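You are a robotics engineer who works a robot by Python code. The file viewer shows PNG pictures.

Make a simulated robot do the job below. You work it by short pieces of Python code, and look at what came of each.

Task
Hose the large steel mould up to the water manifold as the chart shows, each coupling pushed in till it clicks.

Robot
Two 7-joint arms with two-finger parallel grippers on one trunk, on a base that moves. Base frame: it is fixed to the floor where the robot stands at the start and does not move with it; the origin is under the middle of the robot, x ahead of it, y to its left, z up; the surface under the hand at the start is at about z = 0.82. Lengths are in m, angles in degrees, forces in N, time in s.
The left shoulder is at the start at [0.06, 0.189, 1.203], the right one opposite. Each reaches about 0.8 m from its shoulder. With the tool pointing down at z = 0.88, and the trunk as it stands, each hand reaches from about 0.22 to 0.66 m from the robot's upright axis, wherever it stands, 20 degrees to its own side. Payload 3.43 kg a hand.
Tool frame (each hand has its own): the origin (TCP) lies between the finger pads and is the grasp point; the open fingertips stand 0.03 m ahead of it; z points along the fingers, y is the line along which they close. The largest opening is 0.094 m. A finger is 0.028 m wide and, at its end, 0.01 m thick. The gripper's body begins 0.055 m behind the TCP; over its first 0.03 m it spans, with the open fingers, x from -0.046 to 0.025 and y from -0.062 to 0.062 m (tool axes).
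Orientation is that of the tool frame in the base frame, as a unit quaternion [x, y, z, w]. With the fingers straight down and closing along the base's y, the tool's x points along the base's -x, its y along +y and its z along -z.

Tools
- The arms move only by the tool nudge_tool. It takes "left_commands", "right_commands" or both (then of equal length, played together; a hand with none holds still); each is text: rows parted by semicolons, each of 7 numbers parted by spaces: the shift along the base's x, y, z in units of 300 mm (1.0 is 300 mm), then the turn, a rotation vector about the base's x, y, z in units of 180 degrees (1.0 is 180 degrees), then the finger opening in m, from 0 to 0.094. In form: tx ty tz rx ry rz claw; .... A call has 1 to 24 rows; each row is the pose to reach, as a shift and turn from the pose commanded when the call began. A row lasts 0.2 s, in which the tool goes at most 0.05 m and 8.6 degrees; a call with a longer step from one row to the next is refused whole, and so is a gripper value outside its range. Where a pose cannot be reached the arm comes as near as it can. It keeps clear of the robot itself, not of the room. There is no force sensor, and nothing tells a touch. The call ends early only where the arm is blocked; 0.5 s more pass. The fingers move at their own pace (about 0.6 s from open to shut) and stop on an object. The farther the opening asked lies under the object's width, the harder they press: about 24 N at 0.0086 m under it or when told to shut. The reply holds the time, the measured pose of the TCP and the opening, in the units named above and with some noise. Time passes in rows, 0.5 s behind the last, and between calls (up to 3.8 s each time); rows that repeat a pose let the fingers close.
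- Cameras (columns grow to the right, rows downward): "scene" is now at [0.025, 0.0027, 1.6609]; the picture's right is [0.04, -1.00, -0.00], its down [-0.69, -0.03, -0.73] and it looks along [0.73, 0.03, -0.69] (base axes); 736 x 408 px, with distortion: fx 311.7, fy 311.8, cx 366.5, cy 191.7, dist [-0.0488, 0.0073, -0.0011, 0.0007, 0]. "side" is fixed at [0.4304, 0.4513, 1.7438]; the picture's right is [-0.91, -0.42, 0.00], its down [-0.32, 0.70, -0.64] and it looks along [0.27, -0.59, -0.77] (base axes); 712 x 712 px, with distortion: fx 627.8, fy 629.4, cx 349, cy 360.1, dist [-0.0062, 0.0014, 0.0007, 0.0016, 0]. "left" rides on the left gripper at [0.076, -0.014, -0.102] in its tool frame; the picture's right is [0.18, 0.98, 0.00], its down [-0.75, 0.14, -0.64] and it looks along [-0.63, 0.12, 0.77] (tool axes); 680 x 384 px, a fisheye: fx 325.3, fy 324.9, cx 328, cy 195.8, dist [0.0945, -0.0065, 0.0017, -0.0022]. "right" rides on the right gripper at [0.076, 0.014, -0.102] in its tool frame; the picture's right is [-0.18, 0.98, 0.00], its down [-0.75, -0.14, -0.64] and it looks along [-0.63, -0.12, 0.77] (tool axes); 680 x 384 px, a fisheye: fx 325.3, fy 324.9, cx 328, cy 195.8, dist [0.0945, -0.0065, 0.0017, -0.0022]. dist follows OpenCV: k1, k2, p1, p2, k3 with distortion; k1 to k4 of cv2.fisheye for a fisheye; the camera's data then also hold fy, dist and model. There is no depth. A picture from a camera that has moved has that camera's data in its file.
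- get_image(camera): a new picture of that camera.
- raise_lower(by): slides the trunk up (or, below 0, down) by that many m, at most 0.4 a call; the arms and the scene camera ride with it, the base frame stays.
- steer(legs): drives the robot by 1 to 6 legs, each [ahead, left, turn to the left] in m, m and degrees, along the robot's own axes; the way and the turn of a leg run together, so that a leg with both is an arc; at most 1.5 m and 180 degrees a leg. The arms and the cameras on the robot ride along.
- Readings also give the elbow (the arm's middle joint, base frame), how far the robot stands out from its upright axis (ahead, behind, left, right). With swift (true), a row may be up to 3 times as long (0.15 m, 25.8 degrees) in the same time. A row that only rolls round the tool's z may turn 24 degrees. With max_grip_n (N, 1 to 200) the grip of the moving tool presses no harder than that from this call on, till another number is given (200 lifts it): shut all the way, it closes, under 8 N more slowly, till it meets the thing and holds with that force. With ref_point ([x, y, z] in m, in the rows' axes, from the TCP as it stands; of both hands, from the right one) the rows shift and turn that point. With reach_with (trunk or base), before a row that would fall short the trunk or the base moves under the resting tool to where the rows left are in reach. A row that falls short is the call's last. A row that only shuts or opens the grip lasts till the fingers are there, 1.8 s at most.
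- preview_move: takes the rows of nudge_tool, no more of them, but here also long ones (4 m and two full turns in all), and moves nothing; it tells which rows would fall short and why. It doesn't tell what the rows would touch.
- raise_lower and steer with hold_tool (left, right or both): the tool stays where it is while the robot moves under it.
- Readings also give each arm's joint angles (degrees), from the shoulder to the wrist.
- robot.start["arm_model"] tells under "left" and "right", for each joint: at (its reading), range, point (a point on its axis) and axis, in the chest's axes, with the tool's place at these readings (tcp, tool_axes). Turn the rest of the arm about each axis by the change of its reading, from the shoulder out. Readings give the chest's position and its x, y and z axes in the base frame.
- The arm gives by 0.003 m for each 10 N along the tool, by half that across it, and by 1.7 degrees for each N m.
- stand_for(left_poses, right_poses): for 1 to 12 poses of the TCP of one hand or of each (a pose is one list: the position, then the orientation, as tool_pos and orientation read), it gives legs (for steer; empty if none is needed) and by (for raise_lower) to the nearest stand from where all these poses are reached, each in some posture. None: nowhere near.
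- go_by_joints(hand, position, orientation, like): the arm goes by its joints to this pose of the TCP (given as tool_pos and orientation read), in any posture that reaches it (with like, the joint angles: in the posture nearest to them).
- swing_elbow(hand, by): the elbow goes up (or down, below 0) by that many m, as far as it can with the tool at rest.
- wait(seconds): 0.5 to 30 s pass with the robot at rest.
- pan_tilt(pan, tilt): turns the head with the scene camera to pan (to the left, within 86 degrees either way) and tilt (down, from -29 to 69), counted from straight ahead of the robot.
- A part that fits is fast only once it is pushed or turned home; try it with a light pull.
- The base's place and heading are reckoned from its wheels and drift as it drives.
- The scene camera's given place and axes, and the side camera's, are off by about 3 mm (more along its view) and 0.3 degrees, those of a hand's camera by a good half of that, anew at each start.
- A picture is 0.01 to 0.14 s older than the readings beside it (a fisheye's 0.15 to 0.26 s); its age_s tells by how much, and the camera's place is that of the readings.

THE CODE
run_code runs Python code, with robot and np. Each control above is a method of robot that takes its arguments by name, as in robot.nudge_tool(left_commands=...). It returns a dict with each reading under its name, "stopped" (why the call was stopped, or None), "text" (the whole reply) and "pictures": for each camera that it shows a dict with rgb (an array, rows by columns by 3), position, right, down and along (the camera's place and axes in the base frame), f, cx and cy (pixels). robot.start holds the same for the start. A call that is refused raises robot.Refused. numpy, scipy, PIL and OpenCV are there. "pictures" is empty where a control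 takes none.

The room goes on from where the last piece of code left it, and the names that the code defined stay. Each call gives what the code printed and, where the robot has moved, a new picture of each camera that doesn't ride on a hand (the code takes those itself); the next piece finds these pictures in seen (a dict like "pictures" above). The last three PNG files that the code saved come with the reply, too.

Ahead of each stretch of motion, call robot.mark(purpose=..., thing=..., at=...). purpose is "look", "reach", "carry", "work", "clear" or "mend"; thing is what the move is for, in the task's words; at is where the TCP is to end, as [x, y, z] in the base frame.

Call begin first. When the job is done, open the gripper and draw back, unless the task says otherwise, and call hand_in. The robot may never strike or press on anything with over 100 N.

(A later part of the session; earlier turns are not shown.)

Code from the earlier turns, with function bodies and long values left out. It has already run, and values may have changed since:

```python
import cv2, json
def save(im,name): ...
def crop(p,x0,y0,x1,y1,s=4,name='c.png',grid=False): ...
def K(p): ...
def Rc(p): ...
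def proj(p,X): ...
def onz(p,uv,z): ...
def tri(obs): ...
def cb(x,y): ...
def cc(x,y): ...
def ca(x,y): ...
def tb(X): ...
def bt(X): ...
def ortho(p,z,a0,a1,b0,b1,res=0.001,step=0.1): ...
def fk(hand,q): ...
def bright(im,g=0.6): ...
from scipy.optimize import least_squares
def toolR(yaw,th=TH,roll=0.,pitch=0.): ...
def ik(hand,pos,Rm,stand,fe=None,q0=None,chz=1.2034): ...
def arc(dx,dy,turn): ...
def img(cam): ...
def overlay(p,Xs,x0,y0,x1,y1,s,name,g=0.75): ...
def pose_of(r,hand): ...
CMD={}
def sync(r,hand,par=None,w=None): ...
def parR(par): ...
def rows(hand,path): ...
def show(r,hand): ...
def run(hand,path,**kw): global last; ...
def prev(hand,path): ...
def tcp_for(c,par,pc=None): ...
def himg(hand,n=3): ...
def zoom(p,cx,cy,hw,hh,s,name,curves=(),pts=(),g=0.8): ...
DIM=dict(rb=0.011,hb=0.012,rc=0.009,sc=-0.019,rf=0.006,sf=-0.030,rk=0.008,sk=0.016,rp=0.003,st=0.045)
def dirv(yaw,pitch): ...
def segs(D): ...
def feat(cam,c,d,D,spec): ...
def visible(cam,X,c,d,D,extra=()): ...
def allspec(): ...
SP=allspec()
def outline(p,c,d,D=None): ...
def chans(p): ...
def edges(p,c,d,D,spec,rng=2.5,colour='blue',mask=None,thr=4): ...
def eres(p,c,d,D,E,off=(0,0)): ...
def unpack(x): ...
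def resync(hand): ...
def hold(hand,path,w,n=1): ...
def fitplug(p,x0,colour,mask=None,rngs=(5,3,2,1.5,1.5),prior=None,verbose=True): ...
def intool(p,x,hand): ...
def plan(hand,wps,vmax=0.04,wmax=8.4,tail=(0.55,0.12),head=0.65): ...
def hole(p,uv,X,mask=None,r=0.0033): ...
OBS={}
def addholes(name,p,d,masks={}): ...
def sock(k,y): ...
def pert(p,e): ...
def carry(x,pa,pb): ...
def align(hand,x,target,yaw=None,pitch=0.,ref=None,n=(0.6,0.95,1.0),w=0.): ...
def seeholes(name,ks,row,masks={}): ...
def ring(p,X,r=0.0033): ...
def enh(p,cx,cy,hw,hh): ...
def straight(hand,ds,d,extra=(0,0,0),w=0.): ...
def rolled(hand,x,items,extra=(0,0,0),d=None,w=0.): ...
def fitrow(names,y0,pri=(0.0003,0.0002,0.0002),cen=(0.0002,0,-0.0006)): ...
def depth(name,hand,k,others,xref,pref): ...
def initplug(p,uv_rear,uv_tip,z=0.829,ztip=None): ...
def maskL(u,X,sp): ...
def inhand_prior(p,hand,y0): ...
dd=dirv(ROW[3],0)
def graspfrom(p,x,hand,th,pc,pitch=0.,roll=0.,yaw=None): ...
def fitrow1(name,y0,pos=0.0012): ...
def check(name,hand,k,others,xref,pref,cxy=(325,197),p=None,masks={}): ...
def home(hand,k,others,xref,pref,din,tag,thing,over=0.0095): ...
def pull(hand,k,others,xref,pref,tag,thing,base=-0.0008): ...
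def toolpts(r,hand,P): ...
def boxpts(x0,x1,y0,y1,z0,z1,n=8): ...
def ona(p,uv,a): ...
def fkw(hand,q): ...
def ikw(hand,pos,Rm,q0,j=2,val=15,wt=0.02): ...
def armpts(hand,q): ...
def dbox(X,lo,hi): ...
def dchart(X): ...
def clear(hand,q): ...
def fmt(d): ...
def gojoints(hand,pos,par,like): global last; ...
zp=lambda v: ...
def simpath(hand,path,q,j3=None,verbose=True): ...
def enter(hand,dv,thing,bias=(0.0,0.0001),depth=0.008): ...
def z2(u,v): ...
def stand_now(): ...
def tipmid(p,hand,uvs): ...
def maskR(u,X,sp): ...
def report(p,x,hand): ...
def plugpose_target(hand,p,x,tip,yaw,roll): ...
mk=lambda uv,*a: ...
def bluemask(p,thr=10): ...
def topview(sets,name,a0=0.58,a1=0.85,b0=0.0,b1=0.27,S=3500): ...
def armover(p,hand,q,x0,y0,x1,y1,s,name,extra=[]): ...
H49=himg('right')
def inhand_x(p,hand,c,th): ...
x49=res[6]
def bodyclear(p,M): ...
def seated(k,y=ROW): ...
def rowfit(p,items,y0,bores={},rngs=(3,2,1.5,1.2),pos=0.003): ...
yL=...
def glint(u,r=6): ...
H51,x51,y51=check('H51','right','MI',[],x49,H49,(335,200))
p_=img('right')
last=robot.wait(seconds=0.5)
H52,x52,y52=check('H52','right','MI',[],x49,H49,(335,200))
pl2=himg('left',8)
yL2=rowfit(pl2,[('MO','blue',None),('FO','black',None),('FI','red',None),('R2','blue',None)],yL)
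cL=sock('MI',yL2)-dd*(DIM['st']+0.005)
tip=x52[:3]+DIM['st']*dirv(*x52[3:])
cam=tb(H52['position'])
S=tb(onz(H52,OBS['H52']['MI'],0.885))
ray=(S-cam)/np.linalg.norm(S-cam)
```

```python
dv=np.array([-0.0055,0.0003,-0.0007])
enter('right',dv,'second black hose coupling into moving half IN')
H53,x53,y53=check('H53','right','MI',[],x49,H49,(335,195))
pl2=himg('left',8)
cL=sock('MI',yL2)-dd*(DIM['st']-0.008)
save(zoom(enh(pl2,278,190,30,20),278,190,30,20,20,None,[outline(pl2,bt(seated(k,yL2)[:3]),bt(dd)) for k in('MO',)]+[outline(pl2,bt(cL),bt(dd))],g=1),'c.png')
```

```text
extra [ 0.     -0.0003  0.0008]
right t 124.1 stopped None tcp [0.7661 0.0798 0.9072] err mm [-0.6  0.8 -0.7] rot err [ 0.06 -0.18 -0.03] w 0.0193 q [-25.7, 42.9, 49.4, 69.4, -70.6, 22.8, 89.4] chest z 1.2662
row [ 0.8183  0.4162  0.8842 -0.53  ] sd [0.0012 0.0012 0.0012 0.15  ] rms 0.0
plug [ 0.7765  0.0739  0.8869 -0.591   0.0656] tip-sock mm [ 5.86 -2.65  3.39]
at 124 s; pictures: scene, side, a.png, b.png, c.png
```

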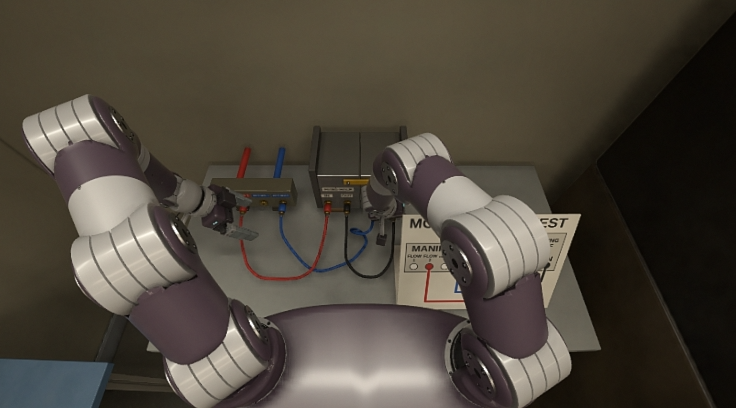

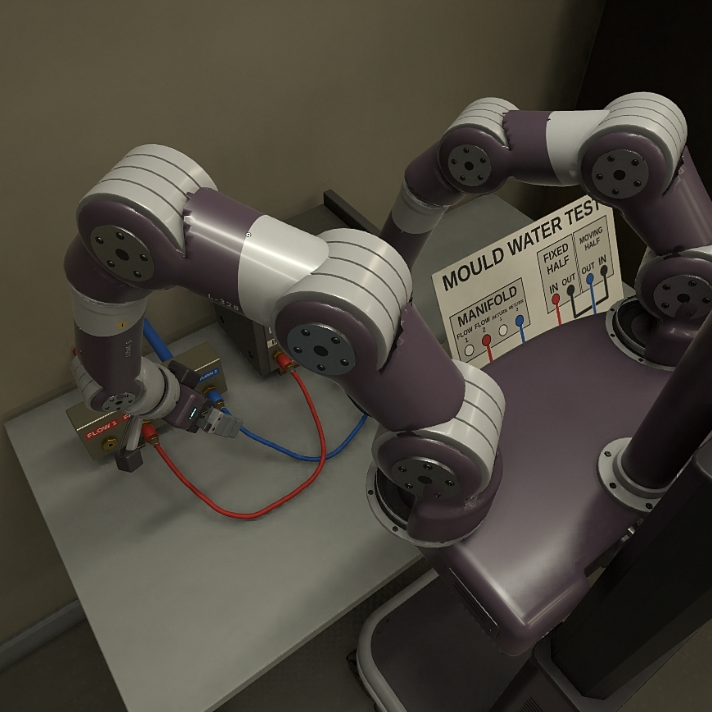

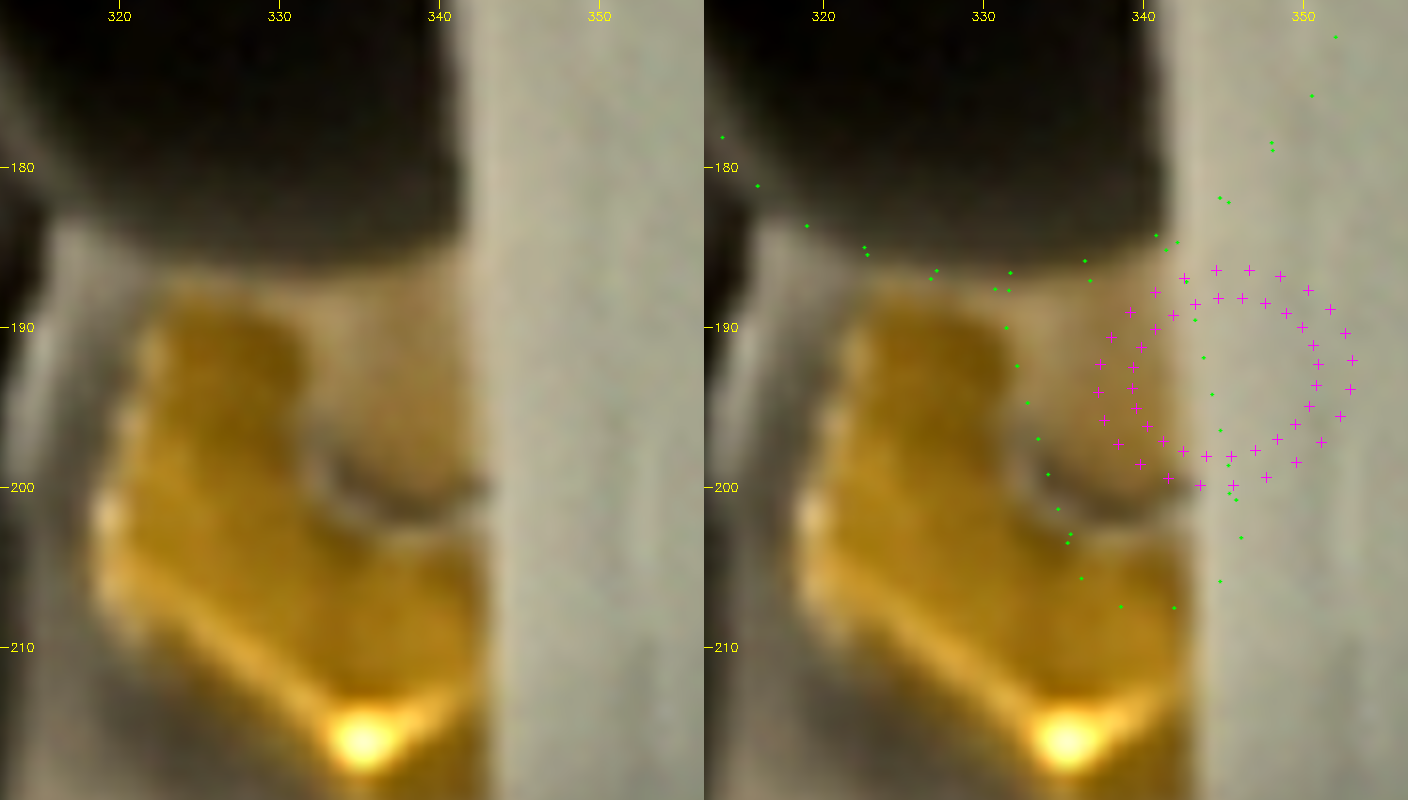

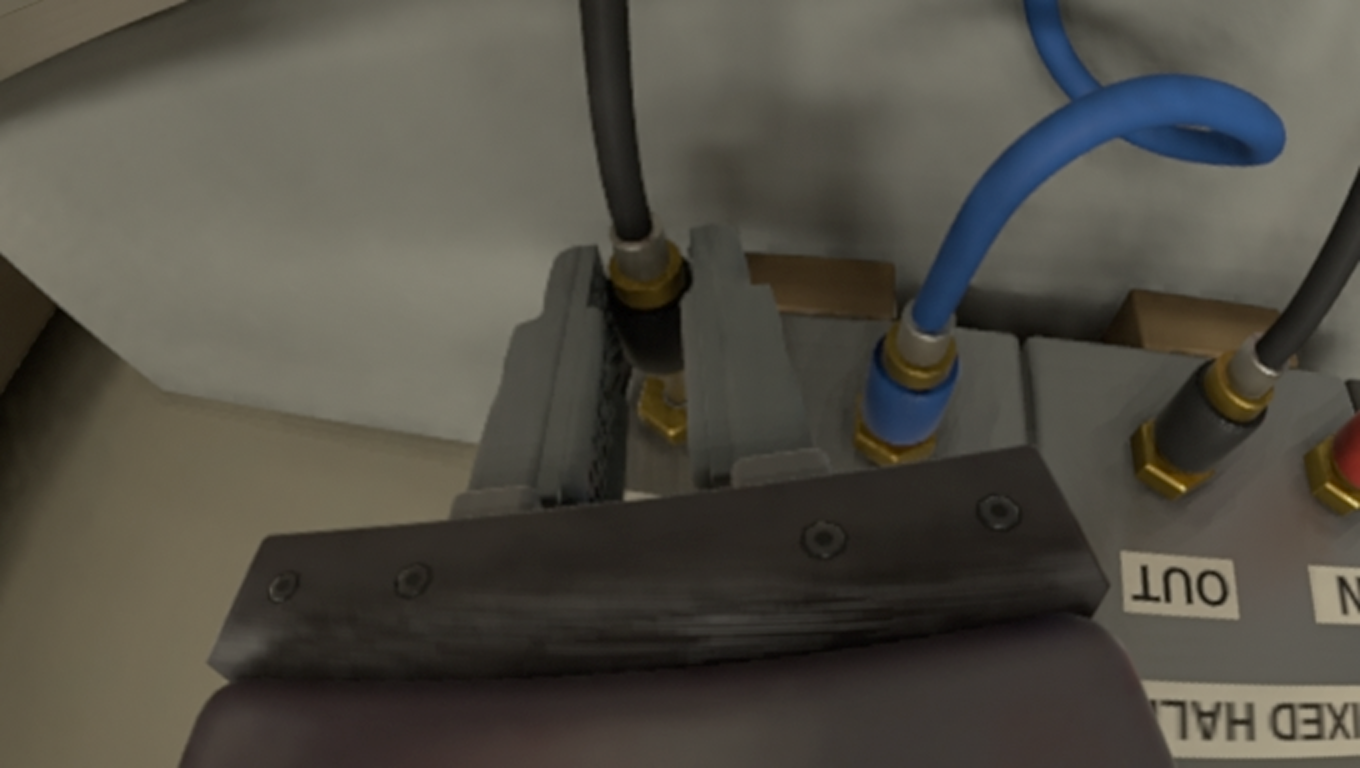

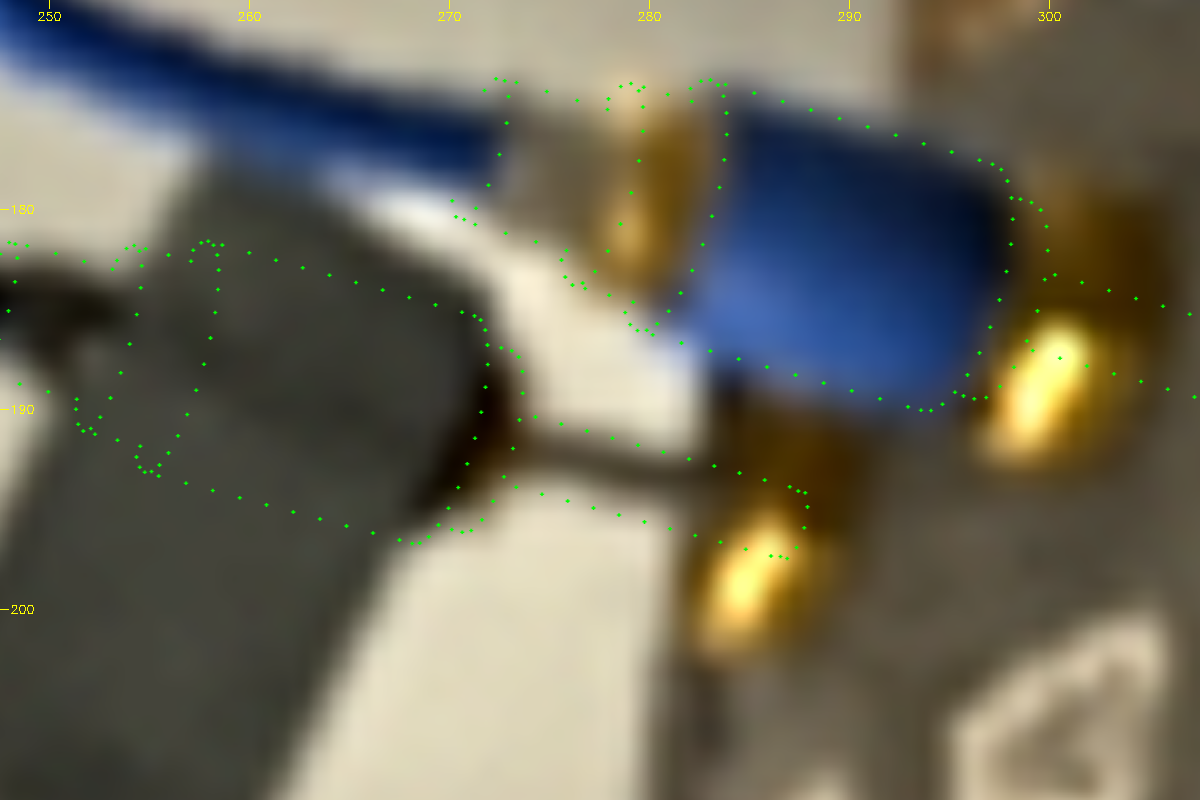

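```python
H54,x54,y54=home('right','MI',[],x49,H49,0.0075,'H54','second black hose coupling into moving half IN')
pl2=himg('left',8)
yL3=rowfit(pl2,[('MO','blue',None),('FO','black',None),('FI','red',None),('R2','blue',None)],yL2)
save(zoom(enh(pl2,278,192,30,22),278,192,30,22,20,None,[outline(pl2,bt(seated(k,yL3)[:3]),bt(dd)) for k in('MO','MI')],g=1),'c.png')
```

```text
8 every row is in reach
right t 125.8 stopped None tcp [0.79   0.0792 0.9082] err mm [-7.8  0.6 -0.2] rot err [-0.12  0.97 -0.17] w 0.0193 q [-23.9, 49.2, 40.7, 69.1, -62.4, 23.4, 79.0] chest z 1.2668
row [ 0.8183  0.4162  0.8842 -0.53  ] sd [0.0012 0.0012 0.0012 0.15  ] rms 0.0
plug [ 0.7979  0.0735  0.8866 -0.7627 -1.0896] tip-sock mm [27.2  -3.24  2.17]
row [ 0.8207  0.4155  0.8819 -0.5221] n {'MO': 81, 'FO': 70, 'FI': 86, 'R2': 85} rms 0.43
at 126 s; pictures: scene, side, a.png, b.png, c.png
```

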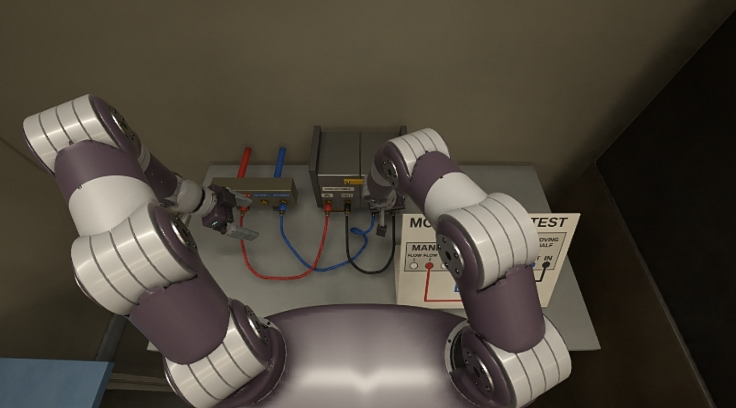

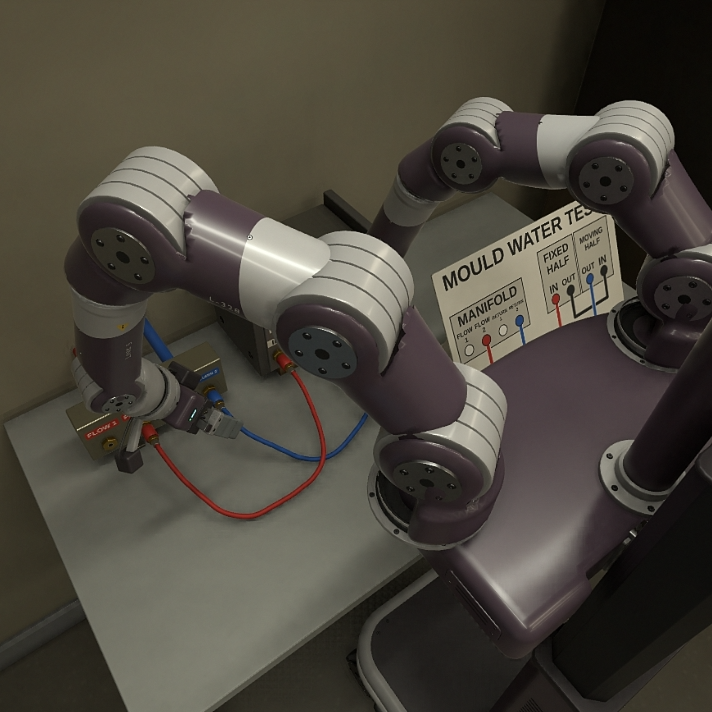

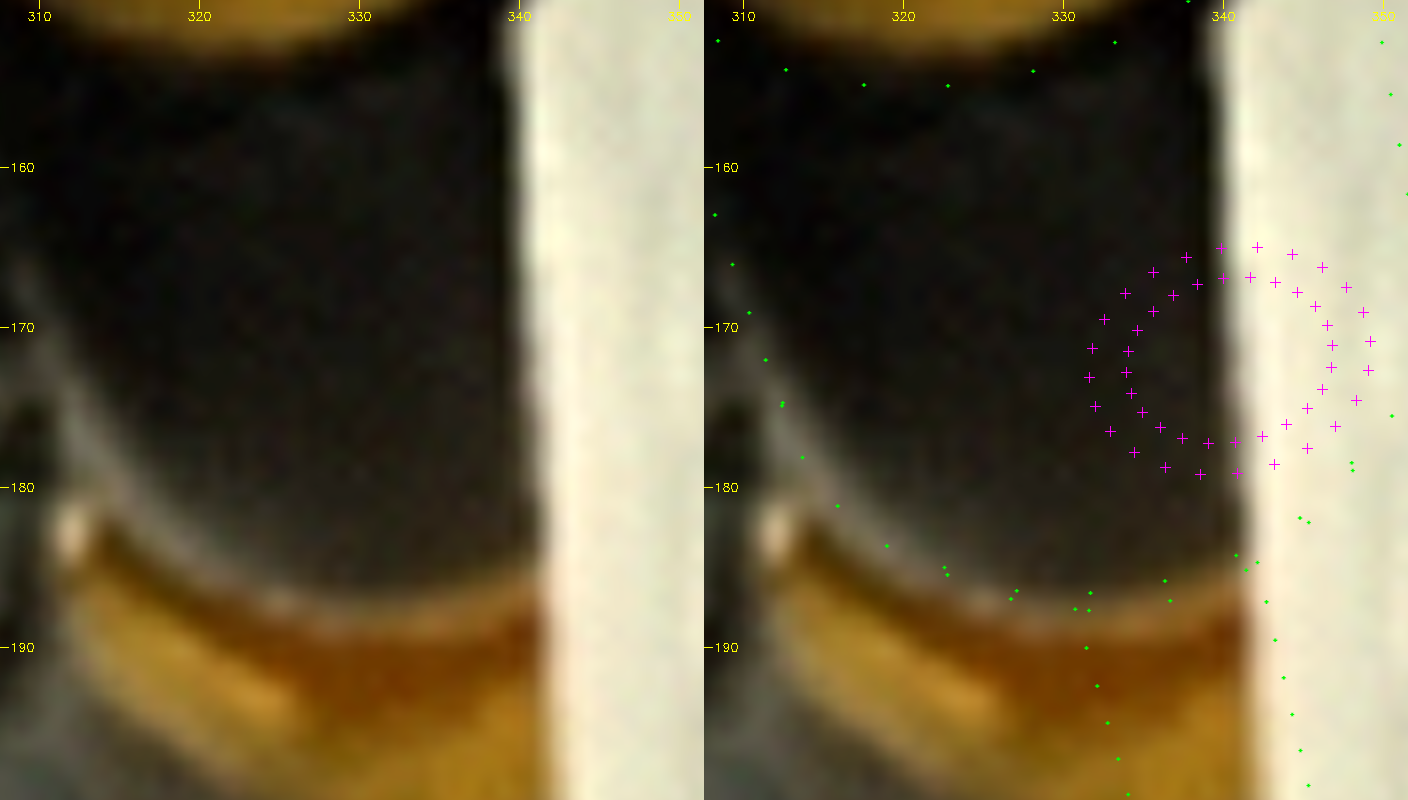

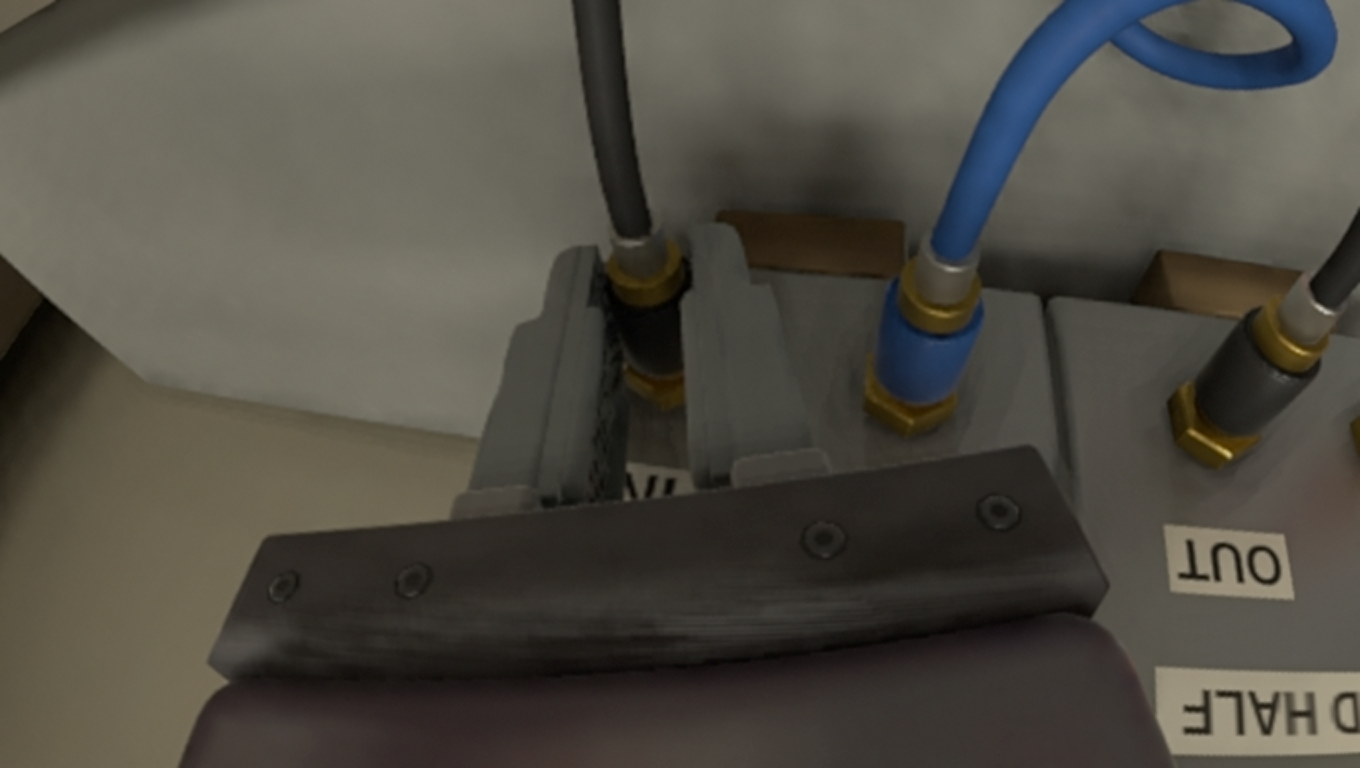

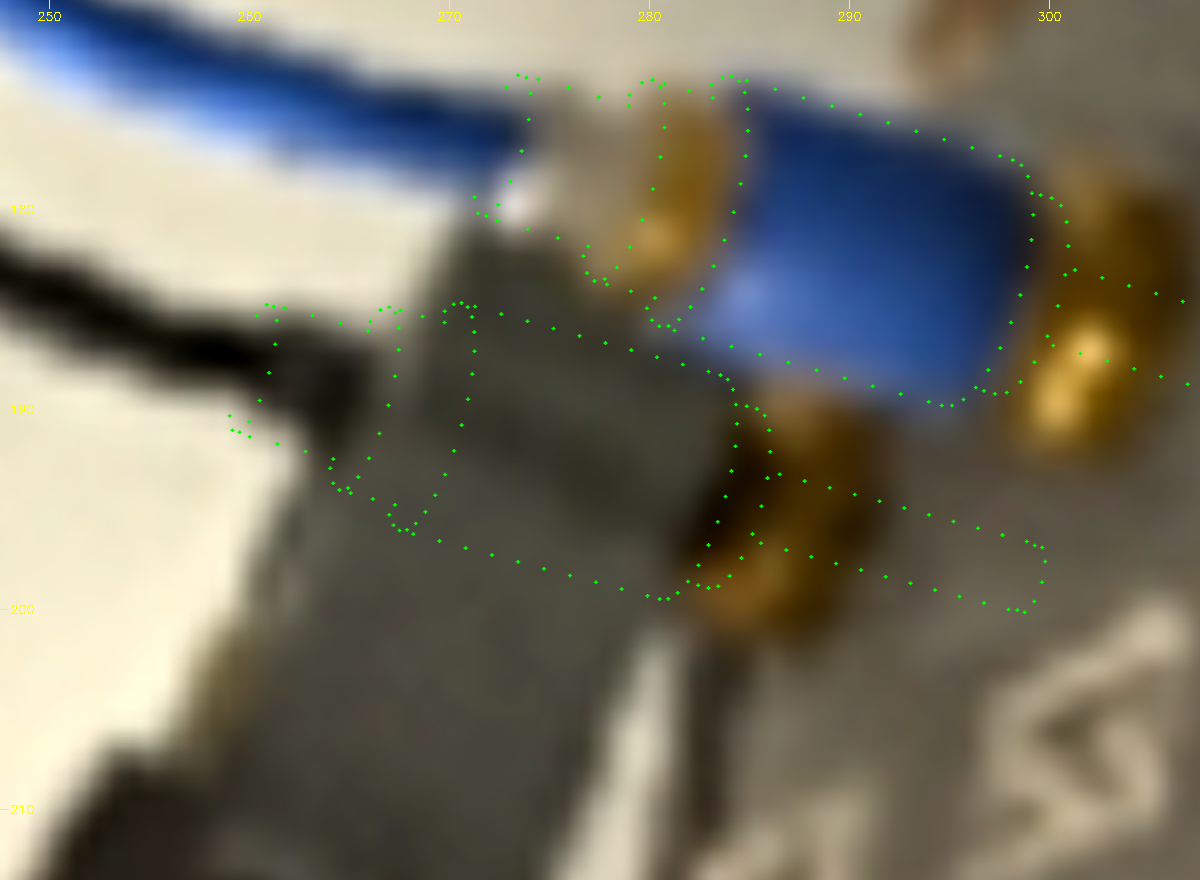

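```python
H55,x55,y55=pull('right','MI',[],x49,H49,'H55','second black hose coupling in moving half IN',base=0.0007)
pl2=himg('left',8)
yL3=rowfit(pl2,[('MO','blue',None),('FO','black',None),('FI','red',None),('R2','blue',None)],yL2)
save(zoom(enh(pl2,278,192,30,22),278,192,30,22,20,None,[outline(pl2,bt(seated(k,yL3)[:3]),bt(dd)) for k in('MO','MI')],g=1),'c.png')
```

```text
lag 0.008501086413947
right t 126.8 stopped None tcp [0.7895 0.0792 0.9079] err mm [ 5.3  0.4 -0.5] rot err [ 0.14  0.08 -0.14] w 0.0193 q [-24.4, 46.8, 44.3, 68.5, -66.2, 23.1, 83.4] chest z 1.2666
row [ 0.8183  0.4162  0.8842 -0.53  ] sd [0.0012 0.0012 0.0012 0.15  ] rms 0.0
plug [ 0.7981  0.0738  0.8857 -0.5159 -0.1253] tip-sock mm [27.41 -2.7   2.02]
row [ 0.8202  0.4149  0.8826 -0.4753] n {'MO': 82, 'FO': 71, 'FI': 87, 'R2': 87} rms 0.47
at 127 s; pictures: scene, side, a.png, b.png, c.png
```

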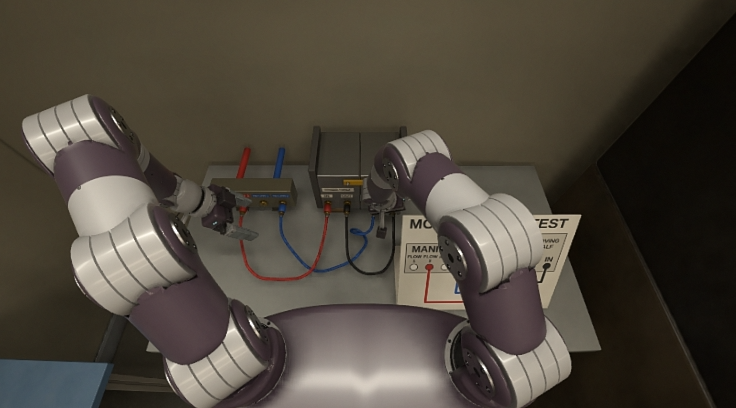

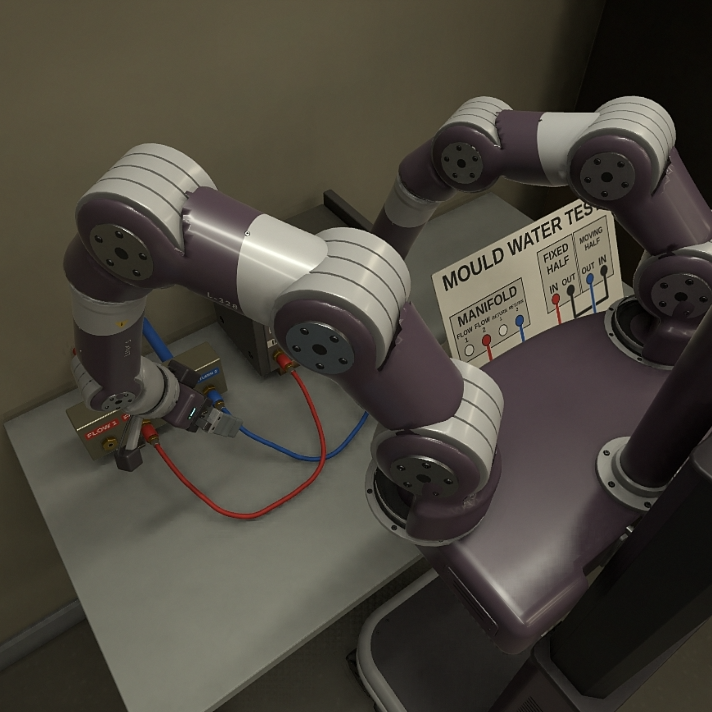

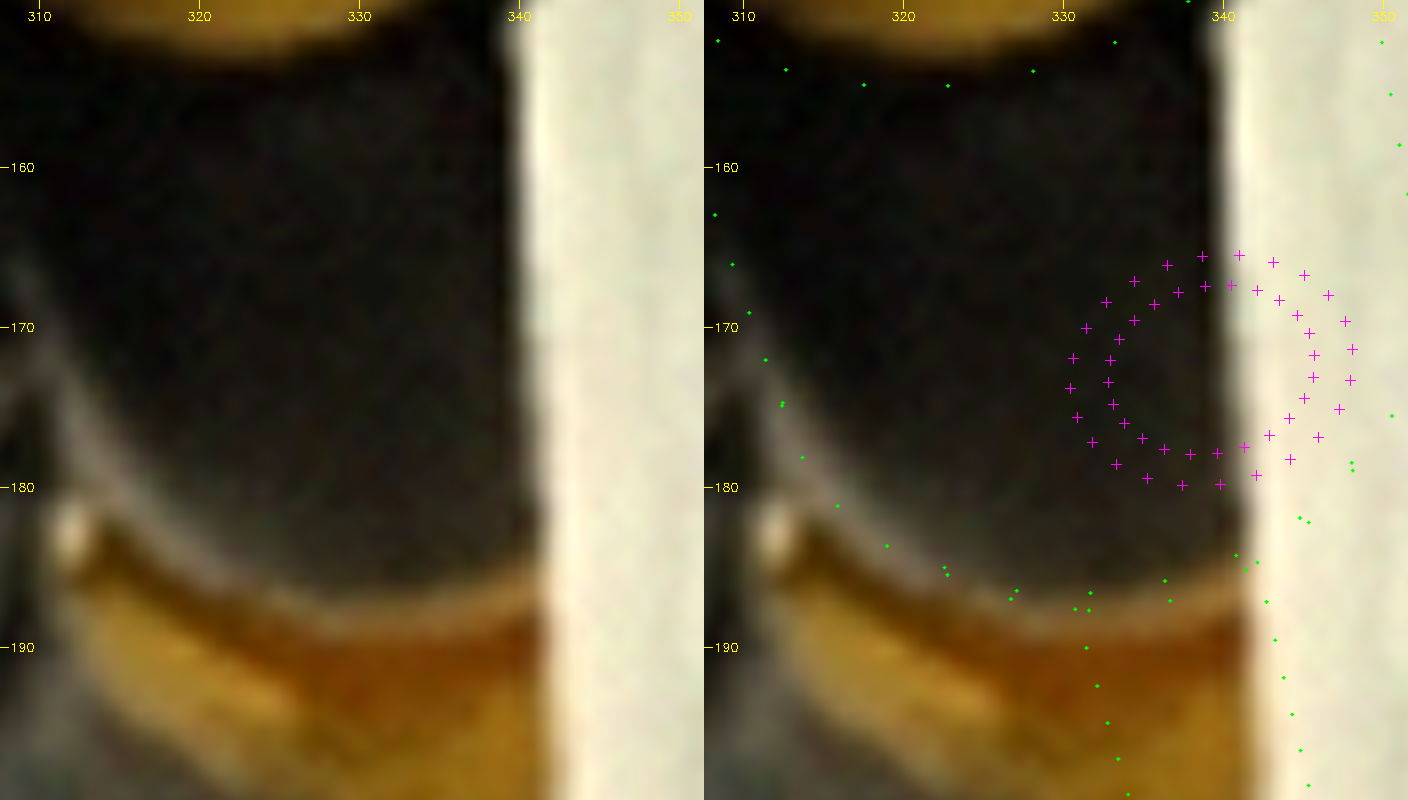

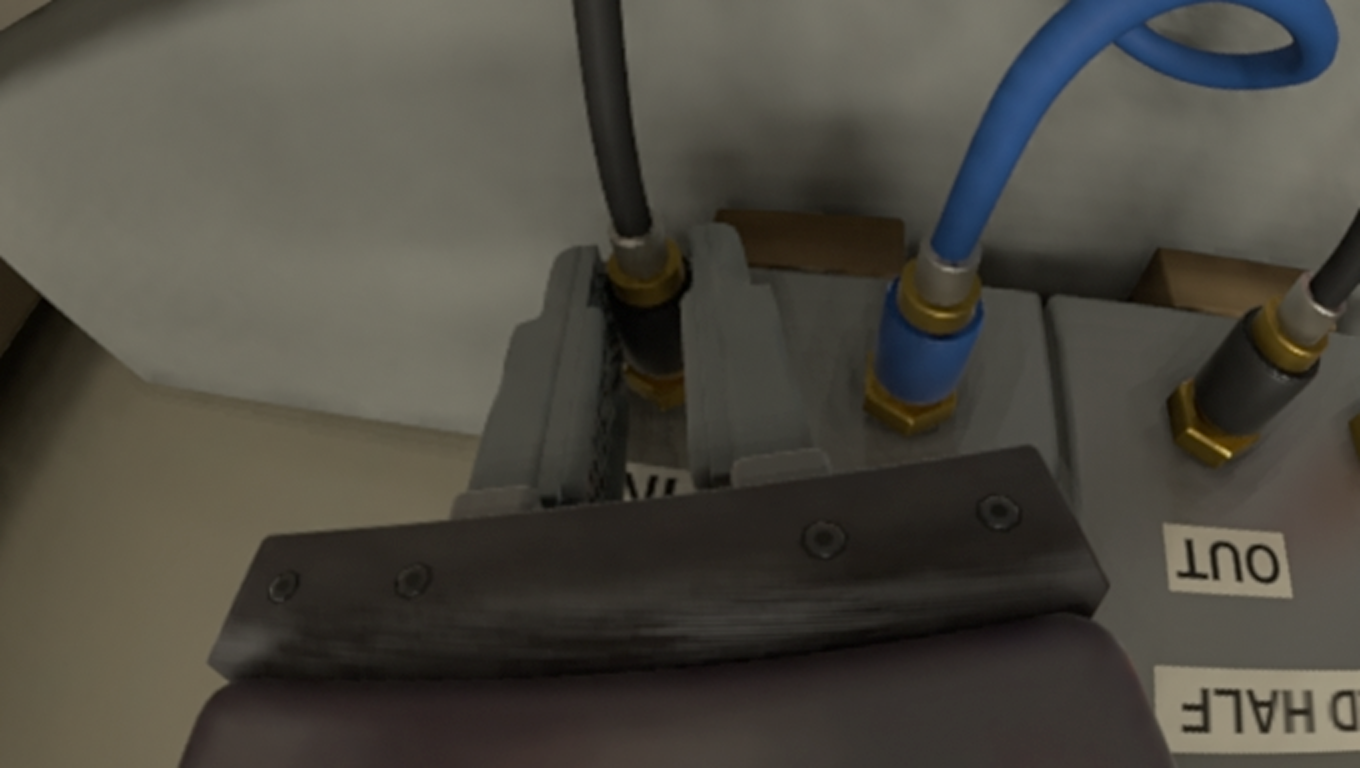

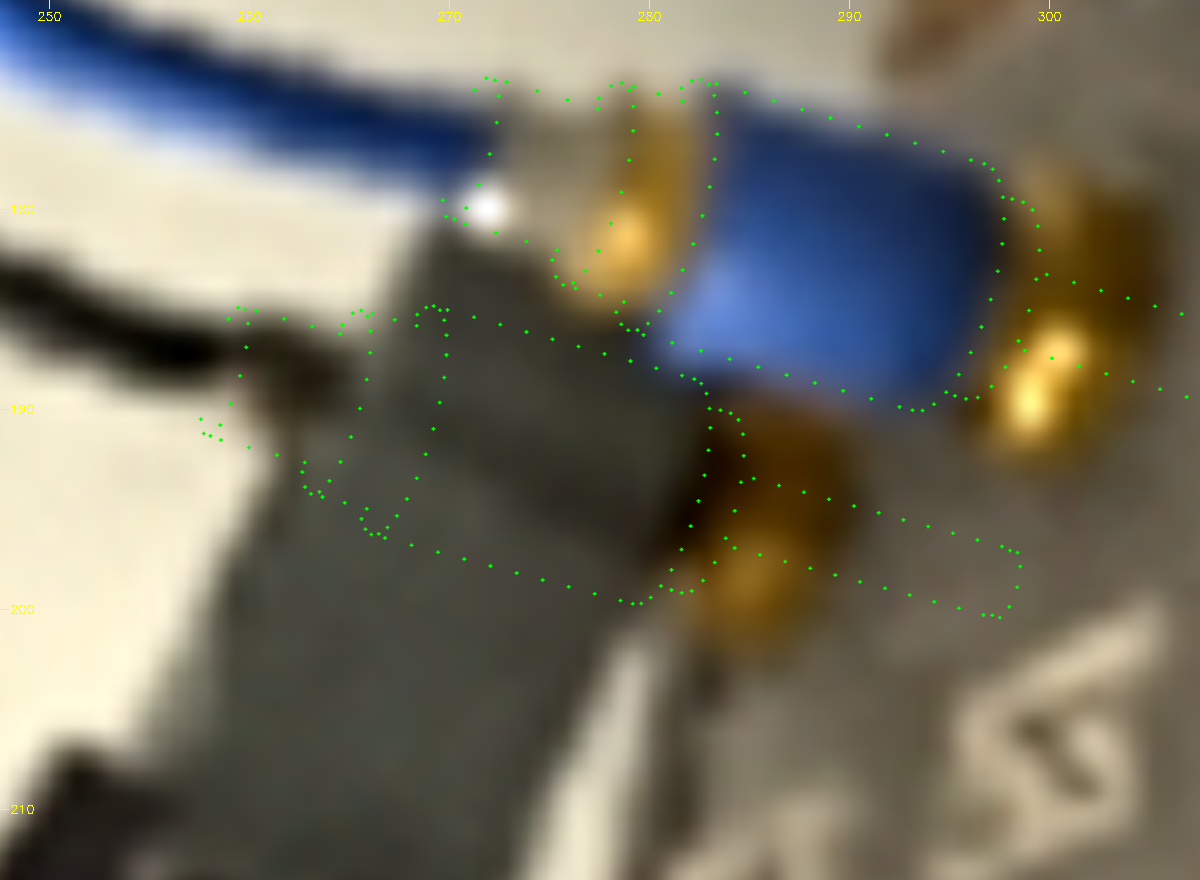

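```python
qR=np.array(last['right_joint angles'],float)
p0=CMD['right']['p'].copy();zt=CMD['right']['M'][:,2];print(p0)
CMD['right']['w']=0.032
wps=[(p0-zt*0.038+[0.002,0,0],CMD['right']['par'],0.032),((0.755,0.13,0.975),(-2,18,12,0),0.055),((0.715,0.195,1.01),(-3,20,2,0),0.08)]
path=[(p0,CMD['right']['M'],0.032,CMD['right']['par'])]+plan('right',wps,vmax=0.035)
qs=simpath('right',path,qR)
r=prev('right',path)
```

```text
[0.7843 0.0788 0.9084]
[0.784 0.079 0.908] [ 0. 18. 16.  0.] [-24.  46.  44.  70. -68.  23.  85.] 0.0 chart 0.021 mould 0.008
[0.779 0.083 0.929] [ 0. 18. 16.  0.] [-25.  42.  44.  73. -66.  23.  84.] 0.0 chart 0.020 mould 0.013
[0.769 0.1   0.955] [-0. 18. 15.  0.] [-28.  37.  44.  77. -61.  24.  82.] 0.0 chart 0.030 mould 0.023
[0.757 0.126 0.972] [-2. 18. 12.  0.] [-31.  34.  44.  78. -56.  24.  82.] 0.0 chart 0.028 mould 0.035
[0.743 0.152 0.988] [-3. 18.  9.  0.] [-34.  30.  44.  81. -53.  23.  84.] 0.0 chart 0.033 mould 0.051
[0.727 0.178 1.002] [-3. 19.  5.  0.] [-38.  27.  44.  85. -53.  20.  89.] 0.0 chart 0.048 mould 0.067
[0.717 0.192 1.009] [-3. 20.  3.  0.] [-39.  25.  44.  86. -55.  18.  93.] 0.0 chart 0.059 mould 0.076
[0.715 0.195 1.01 ] [-3. 20.  2.  0.] [-40.  25.  44.  87. -56.  18.  95.] 0.0 chart 0.061 mould 0.078
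worst chart 0.020 mould 0.008 manif 0.182 low 0.048 wall 0.210
8 every row is in reach
at 127 s; pictures: scene, side
```

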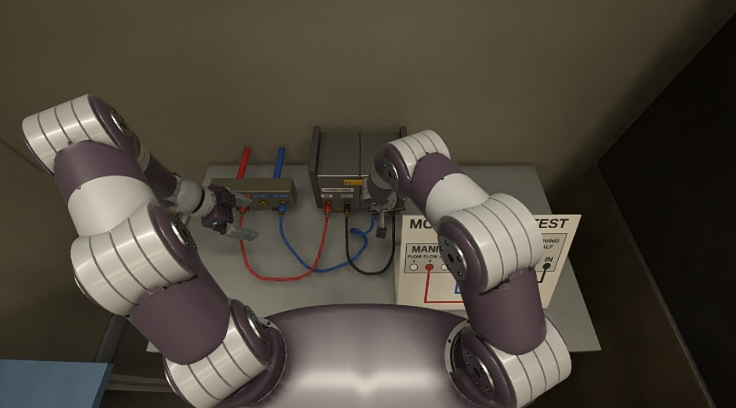

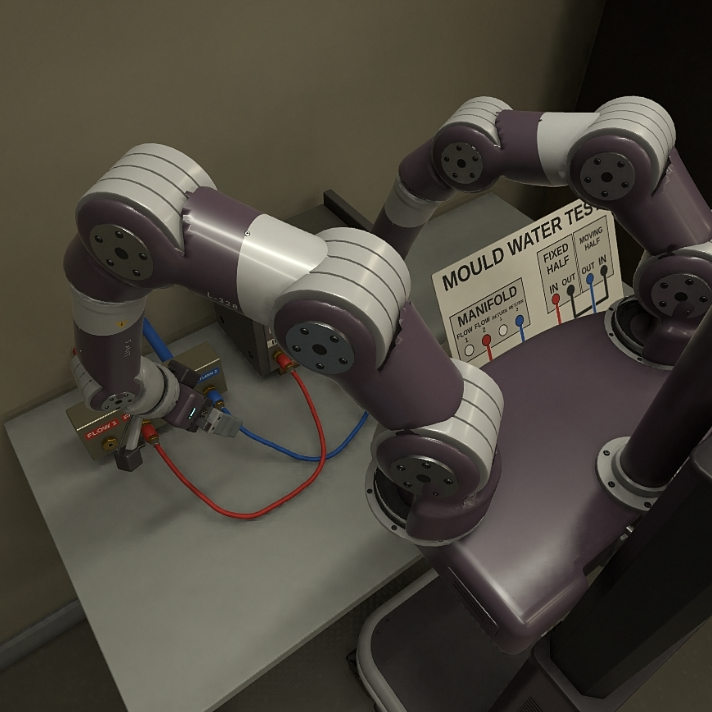

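```python
robot.mark(purpose='clear',thing='second black hose coupling in moving half IN',at=[float(v) for v in bt(path[-1][0])])
run('right',path)
HF=himg('right',5);plF=himg('left',8)
crop(bright(HF['rgb'],0.75),0,0,680,384,2,'a.png')
crop(bright(plF['rgb'],0.75),0,0,680,384,2,'b.png')
pS=img('side');crop(bright(pS['rgb'],0.7),430,190,640,380,5,'c.png')
```

```text
right t 129.0 stopped None tcp [0.7168 0.1943 1.0123] err mm [ 1.8 -0.7  2.3] rot err [0.08 0.14 0.01] w 0.0792 q [-39.7, 23.0, 46.9, 84.6, -52.6, 18.5, 90.9] chest z 1.2658
at 129 s; pictures: scene, side, a.png, b.png, c.png
```

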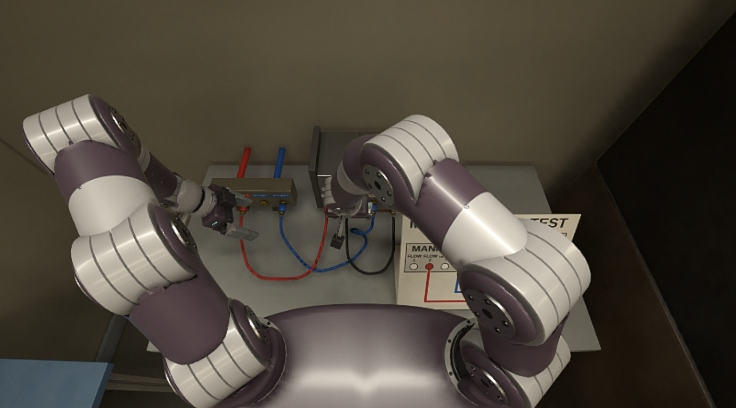

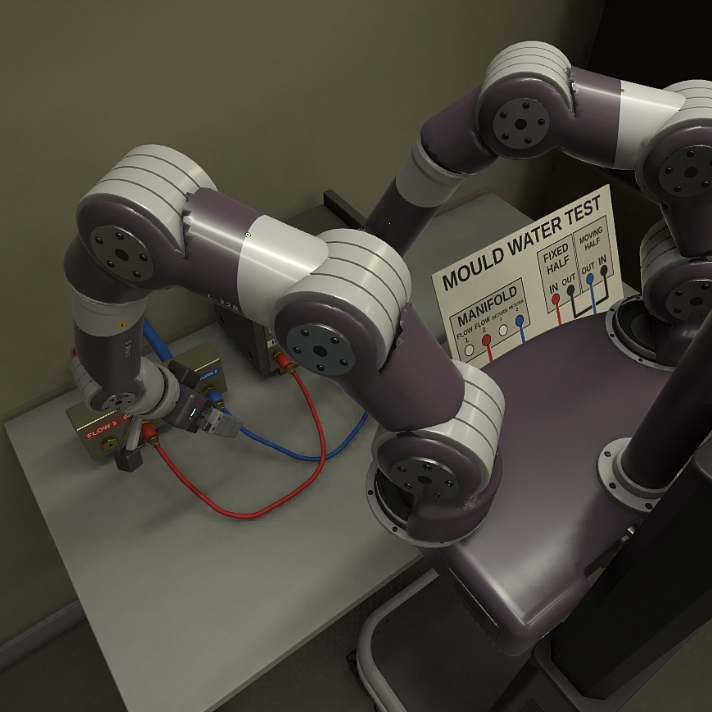

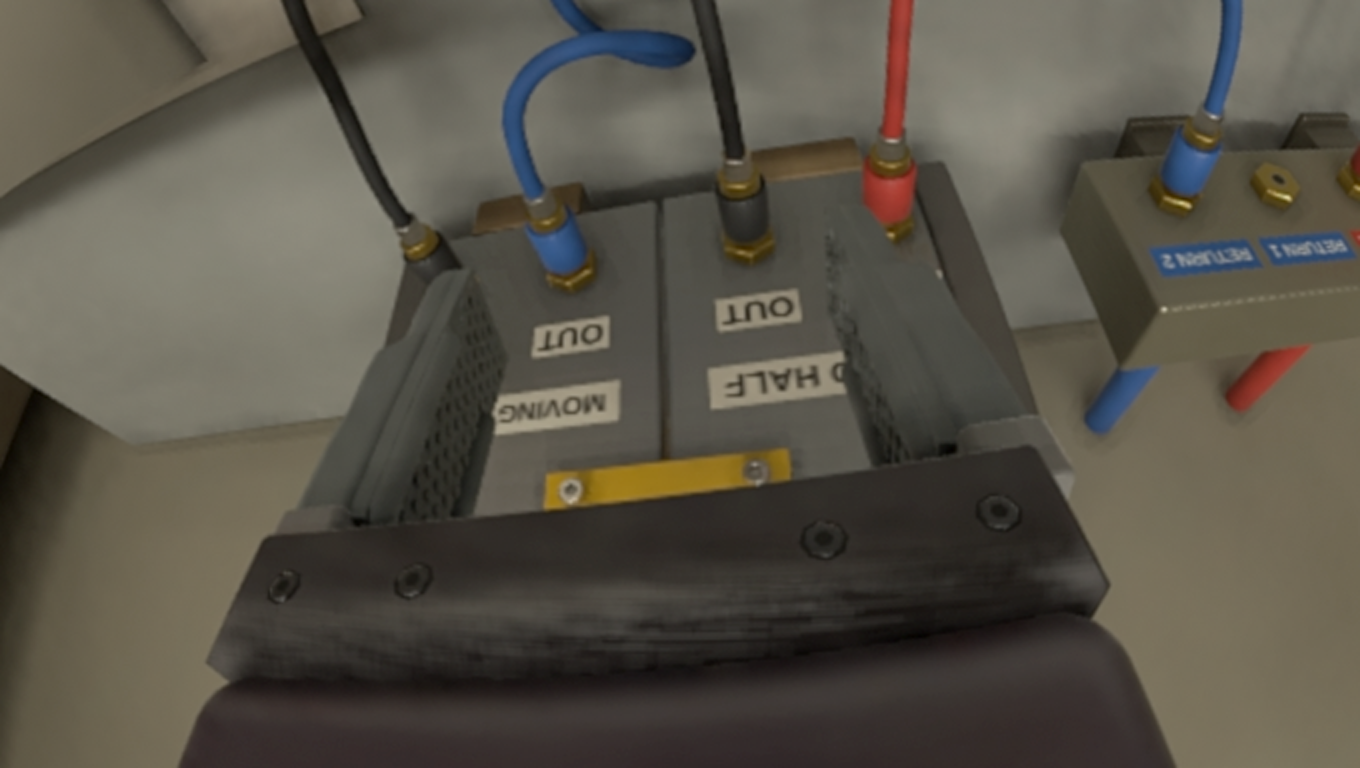

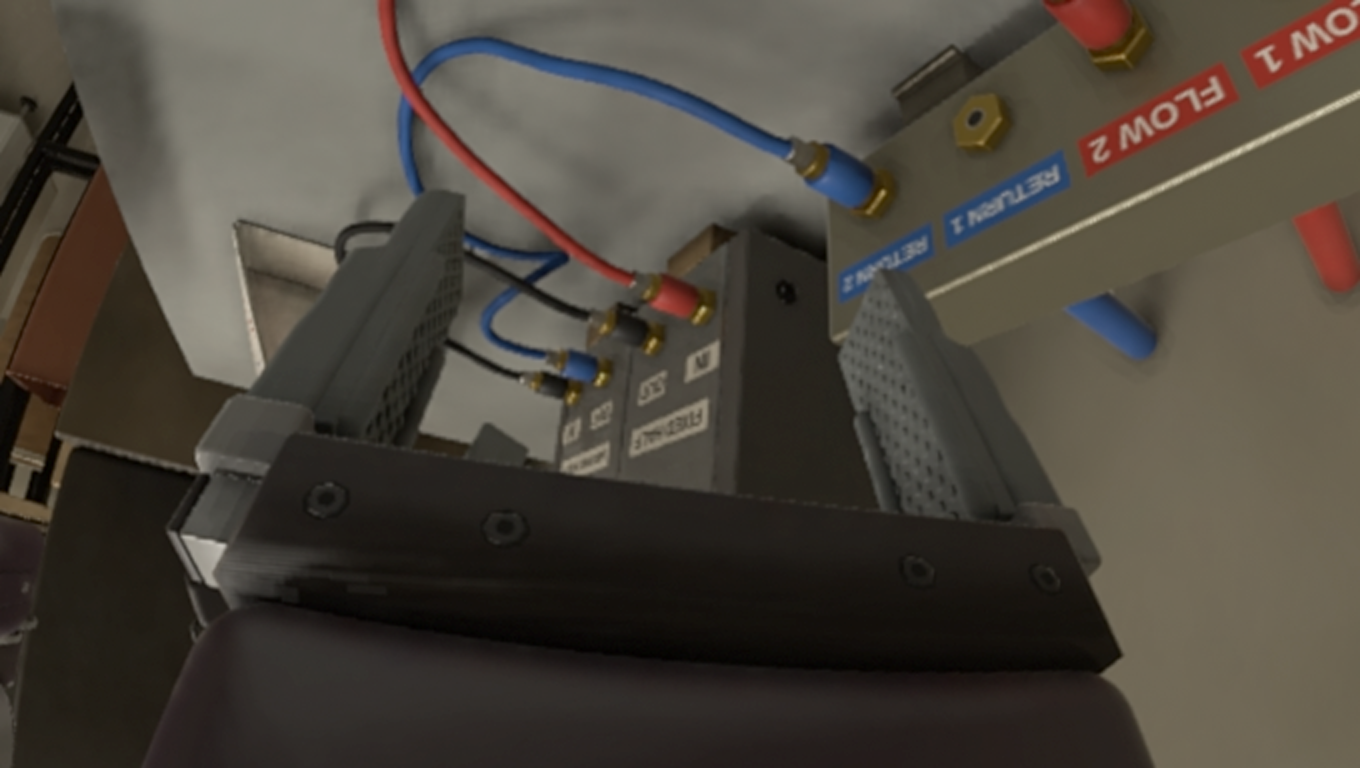

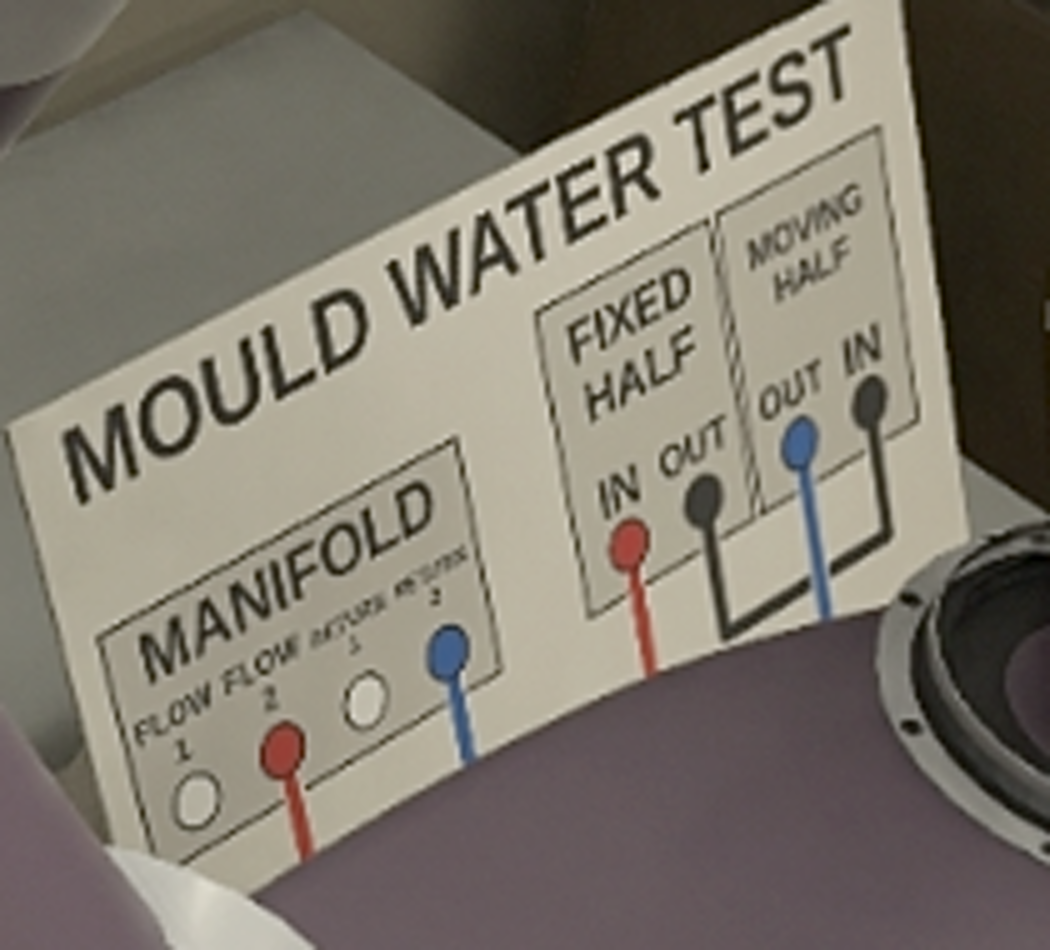

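```python
yF=rowfit(plF,[('MO','blue',None),('FO','black',None),('FI','red',None),('R2','blue',None)],yL2)
for k,col in (('F2','red'),('R2','blue'),('FI','red'),('FO','black'),('MO','blue'),('MI','black')):
    c=seated(k,yF)[:3];s_=0.
    for rng in (2,1.5,1.2):
        E=edges(plF,bt(c+dd*s_),bt(dd),DIM,[s for s in SP if s[0]<=2],rng,col,lambda u,*a:u[1]>2)
        r_=least_squares(lambda v:np.r_[eres(plF,bt(c+dd*v[0]+[0,0,v[1]]),bt(dd),DIM,E),v[1]/0.002],[s_,0],loss='soft_l1',f_scale=0.4,x_scale=1e-3);s_=r_.x[0]
    print(k,'depth mm',round(29+s_*1000,1),'n',len(E))
save(zoom(enh(plF,305,172,55,38),305,172,55,38,12,None,[outline(plF,bt(seated(k,yF)[:3]),bt(dd)) for k in('MI','MO','FO','FI')],g=1),'a.png')
s0=robot.start['pictures']['side']['rgb'];s1=pS['rgb']
save(np.hstack([cv2.resize(np.ascontiguousarray(bright(s,0.7)[170:480,60:640]),None,fx=1.2,fy=1.2) for s in (s0,s1)]),'b.png')
g0,g1=[cv2.cvtColor(np.ascontiguousarray(s[205:330,450:610]),cv2.COLOR_RGB2GRAY).astype(np.float32) for s in (s0,s1)]
print('chart shift px',cv2.phaseCorrelate(g0,g1))
print(last['left_tool_pos'],last['left_width'],last['right_tool_pos'],last['right_width'])
```

```text
row [ 0.8203  0.4153  0.8831 -0.5432] n {'MO': 89, 'FO': 71, 'FI': 79, 'R2': 81} rms 0.45
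F2 depth mm 33.3 n 30
R2 depth mm 28.9 n 80
FI depth mm 29.2 n 82
FO depth mm 28.9 n 73
MO depth mm 28.6 n 84
MI depth mm 29.3 n 89
chart shift px ((-0.005333846796020225, 0.47421203112451593), 0.8129602787017822)
[0.8402, 0.0665, 1.0198] 0.094 [0.7199, -0.1826, 1.0123] 0.0792
at 129 s; pictures: a.png, b.png
```

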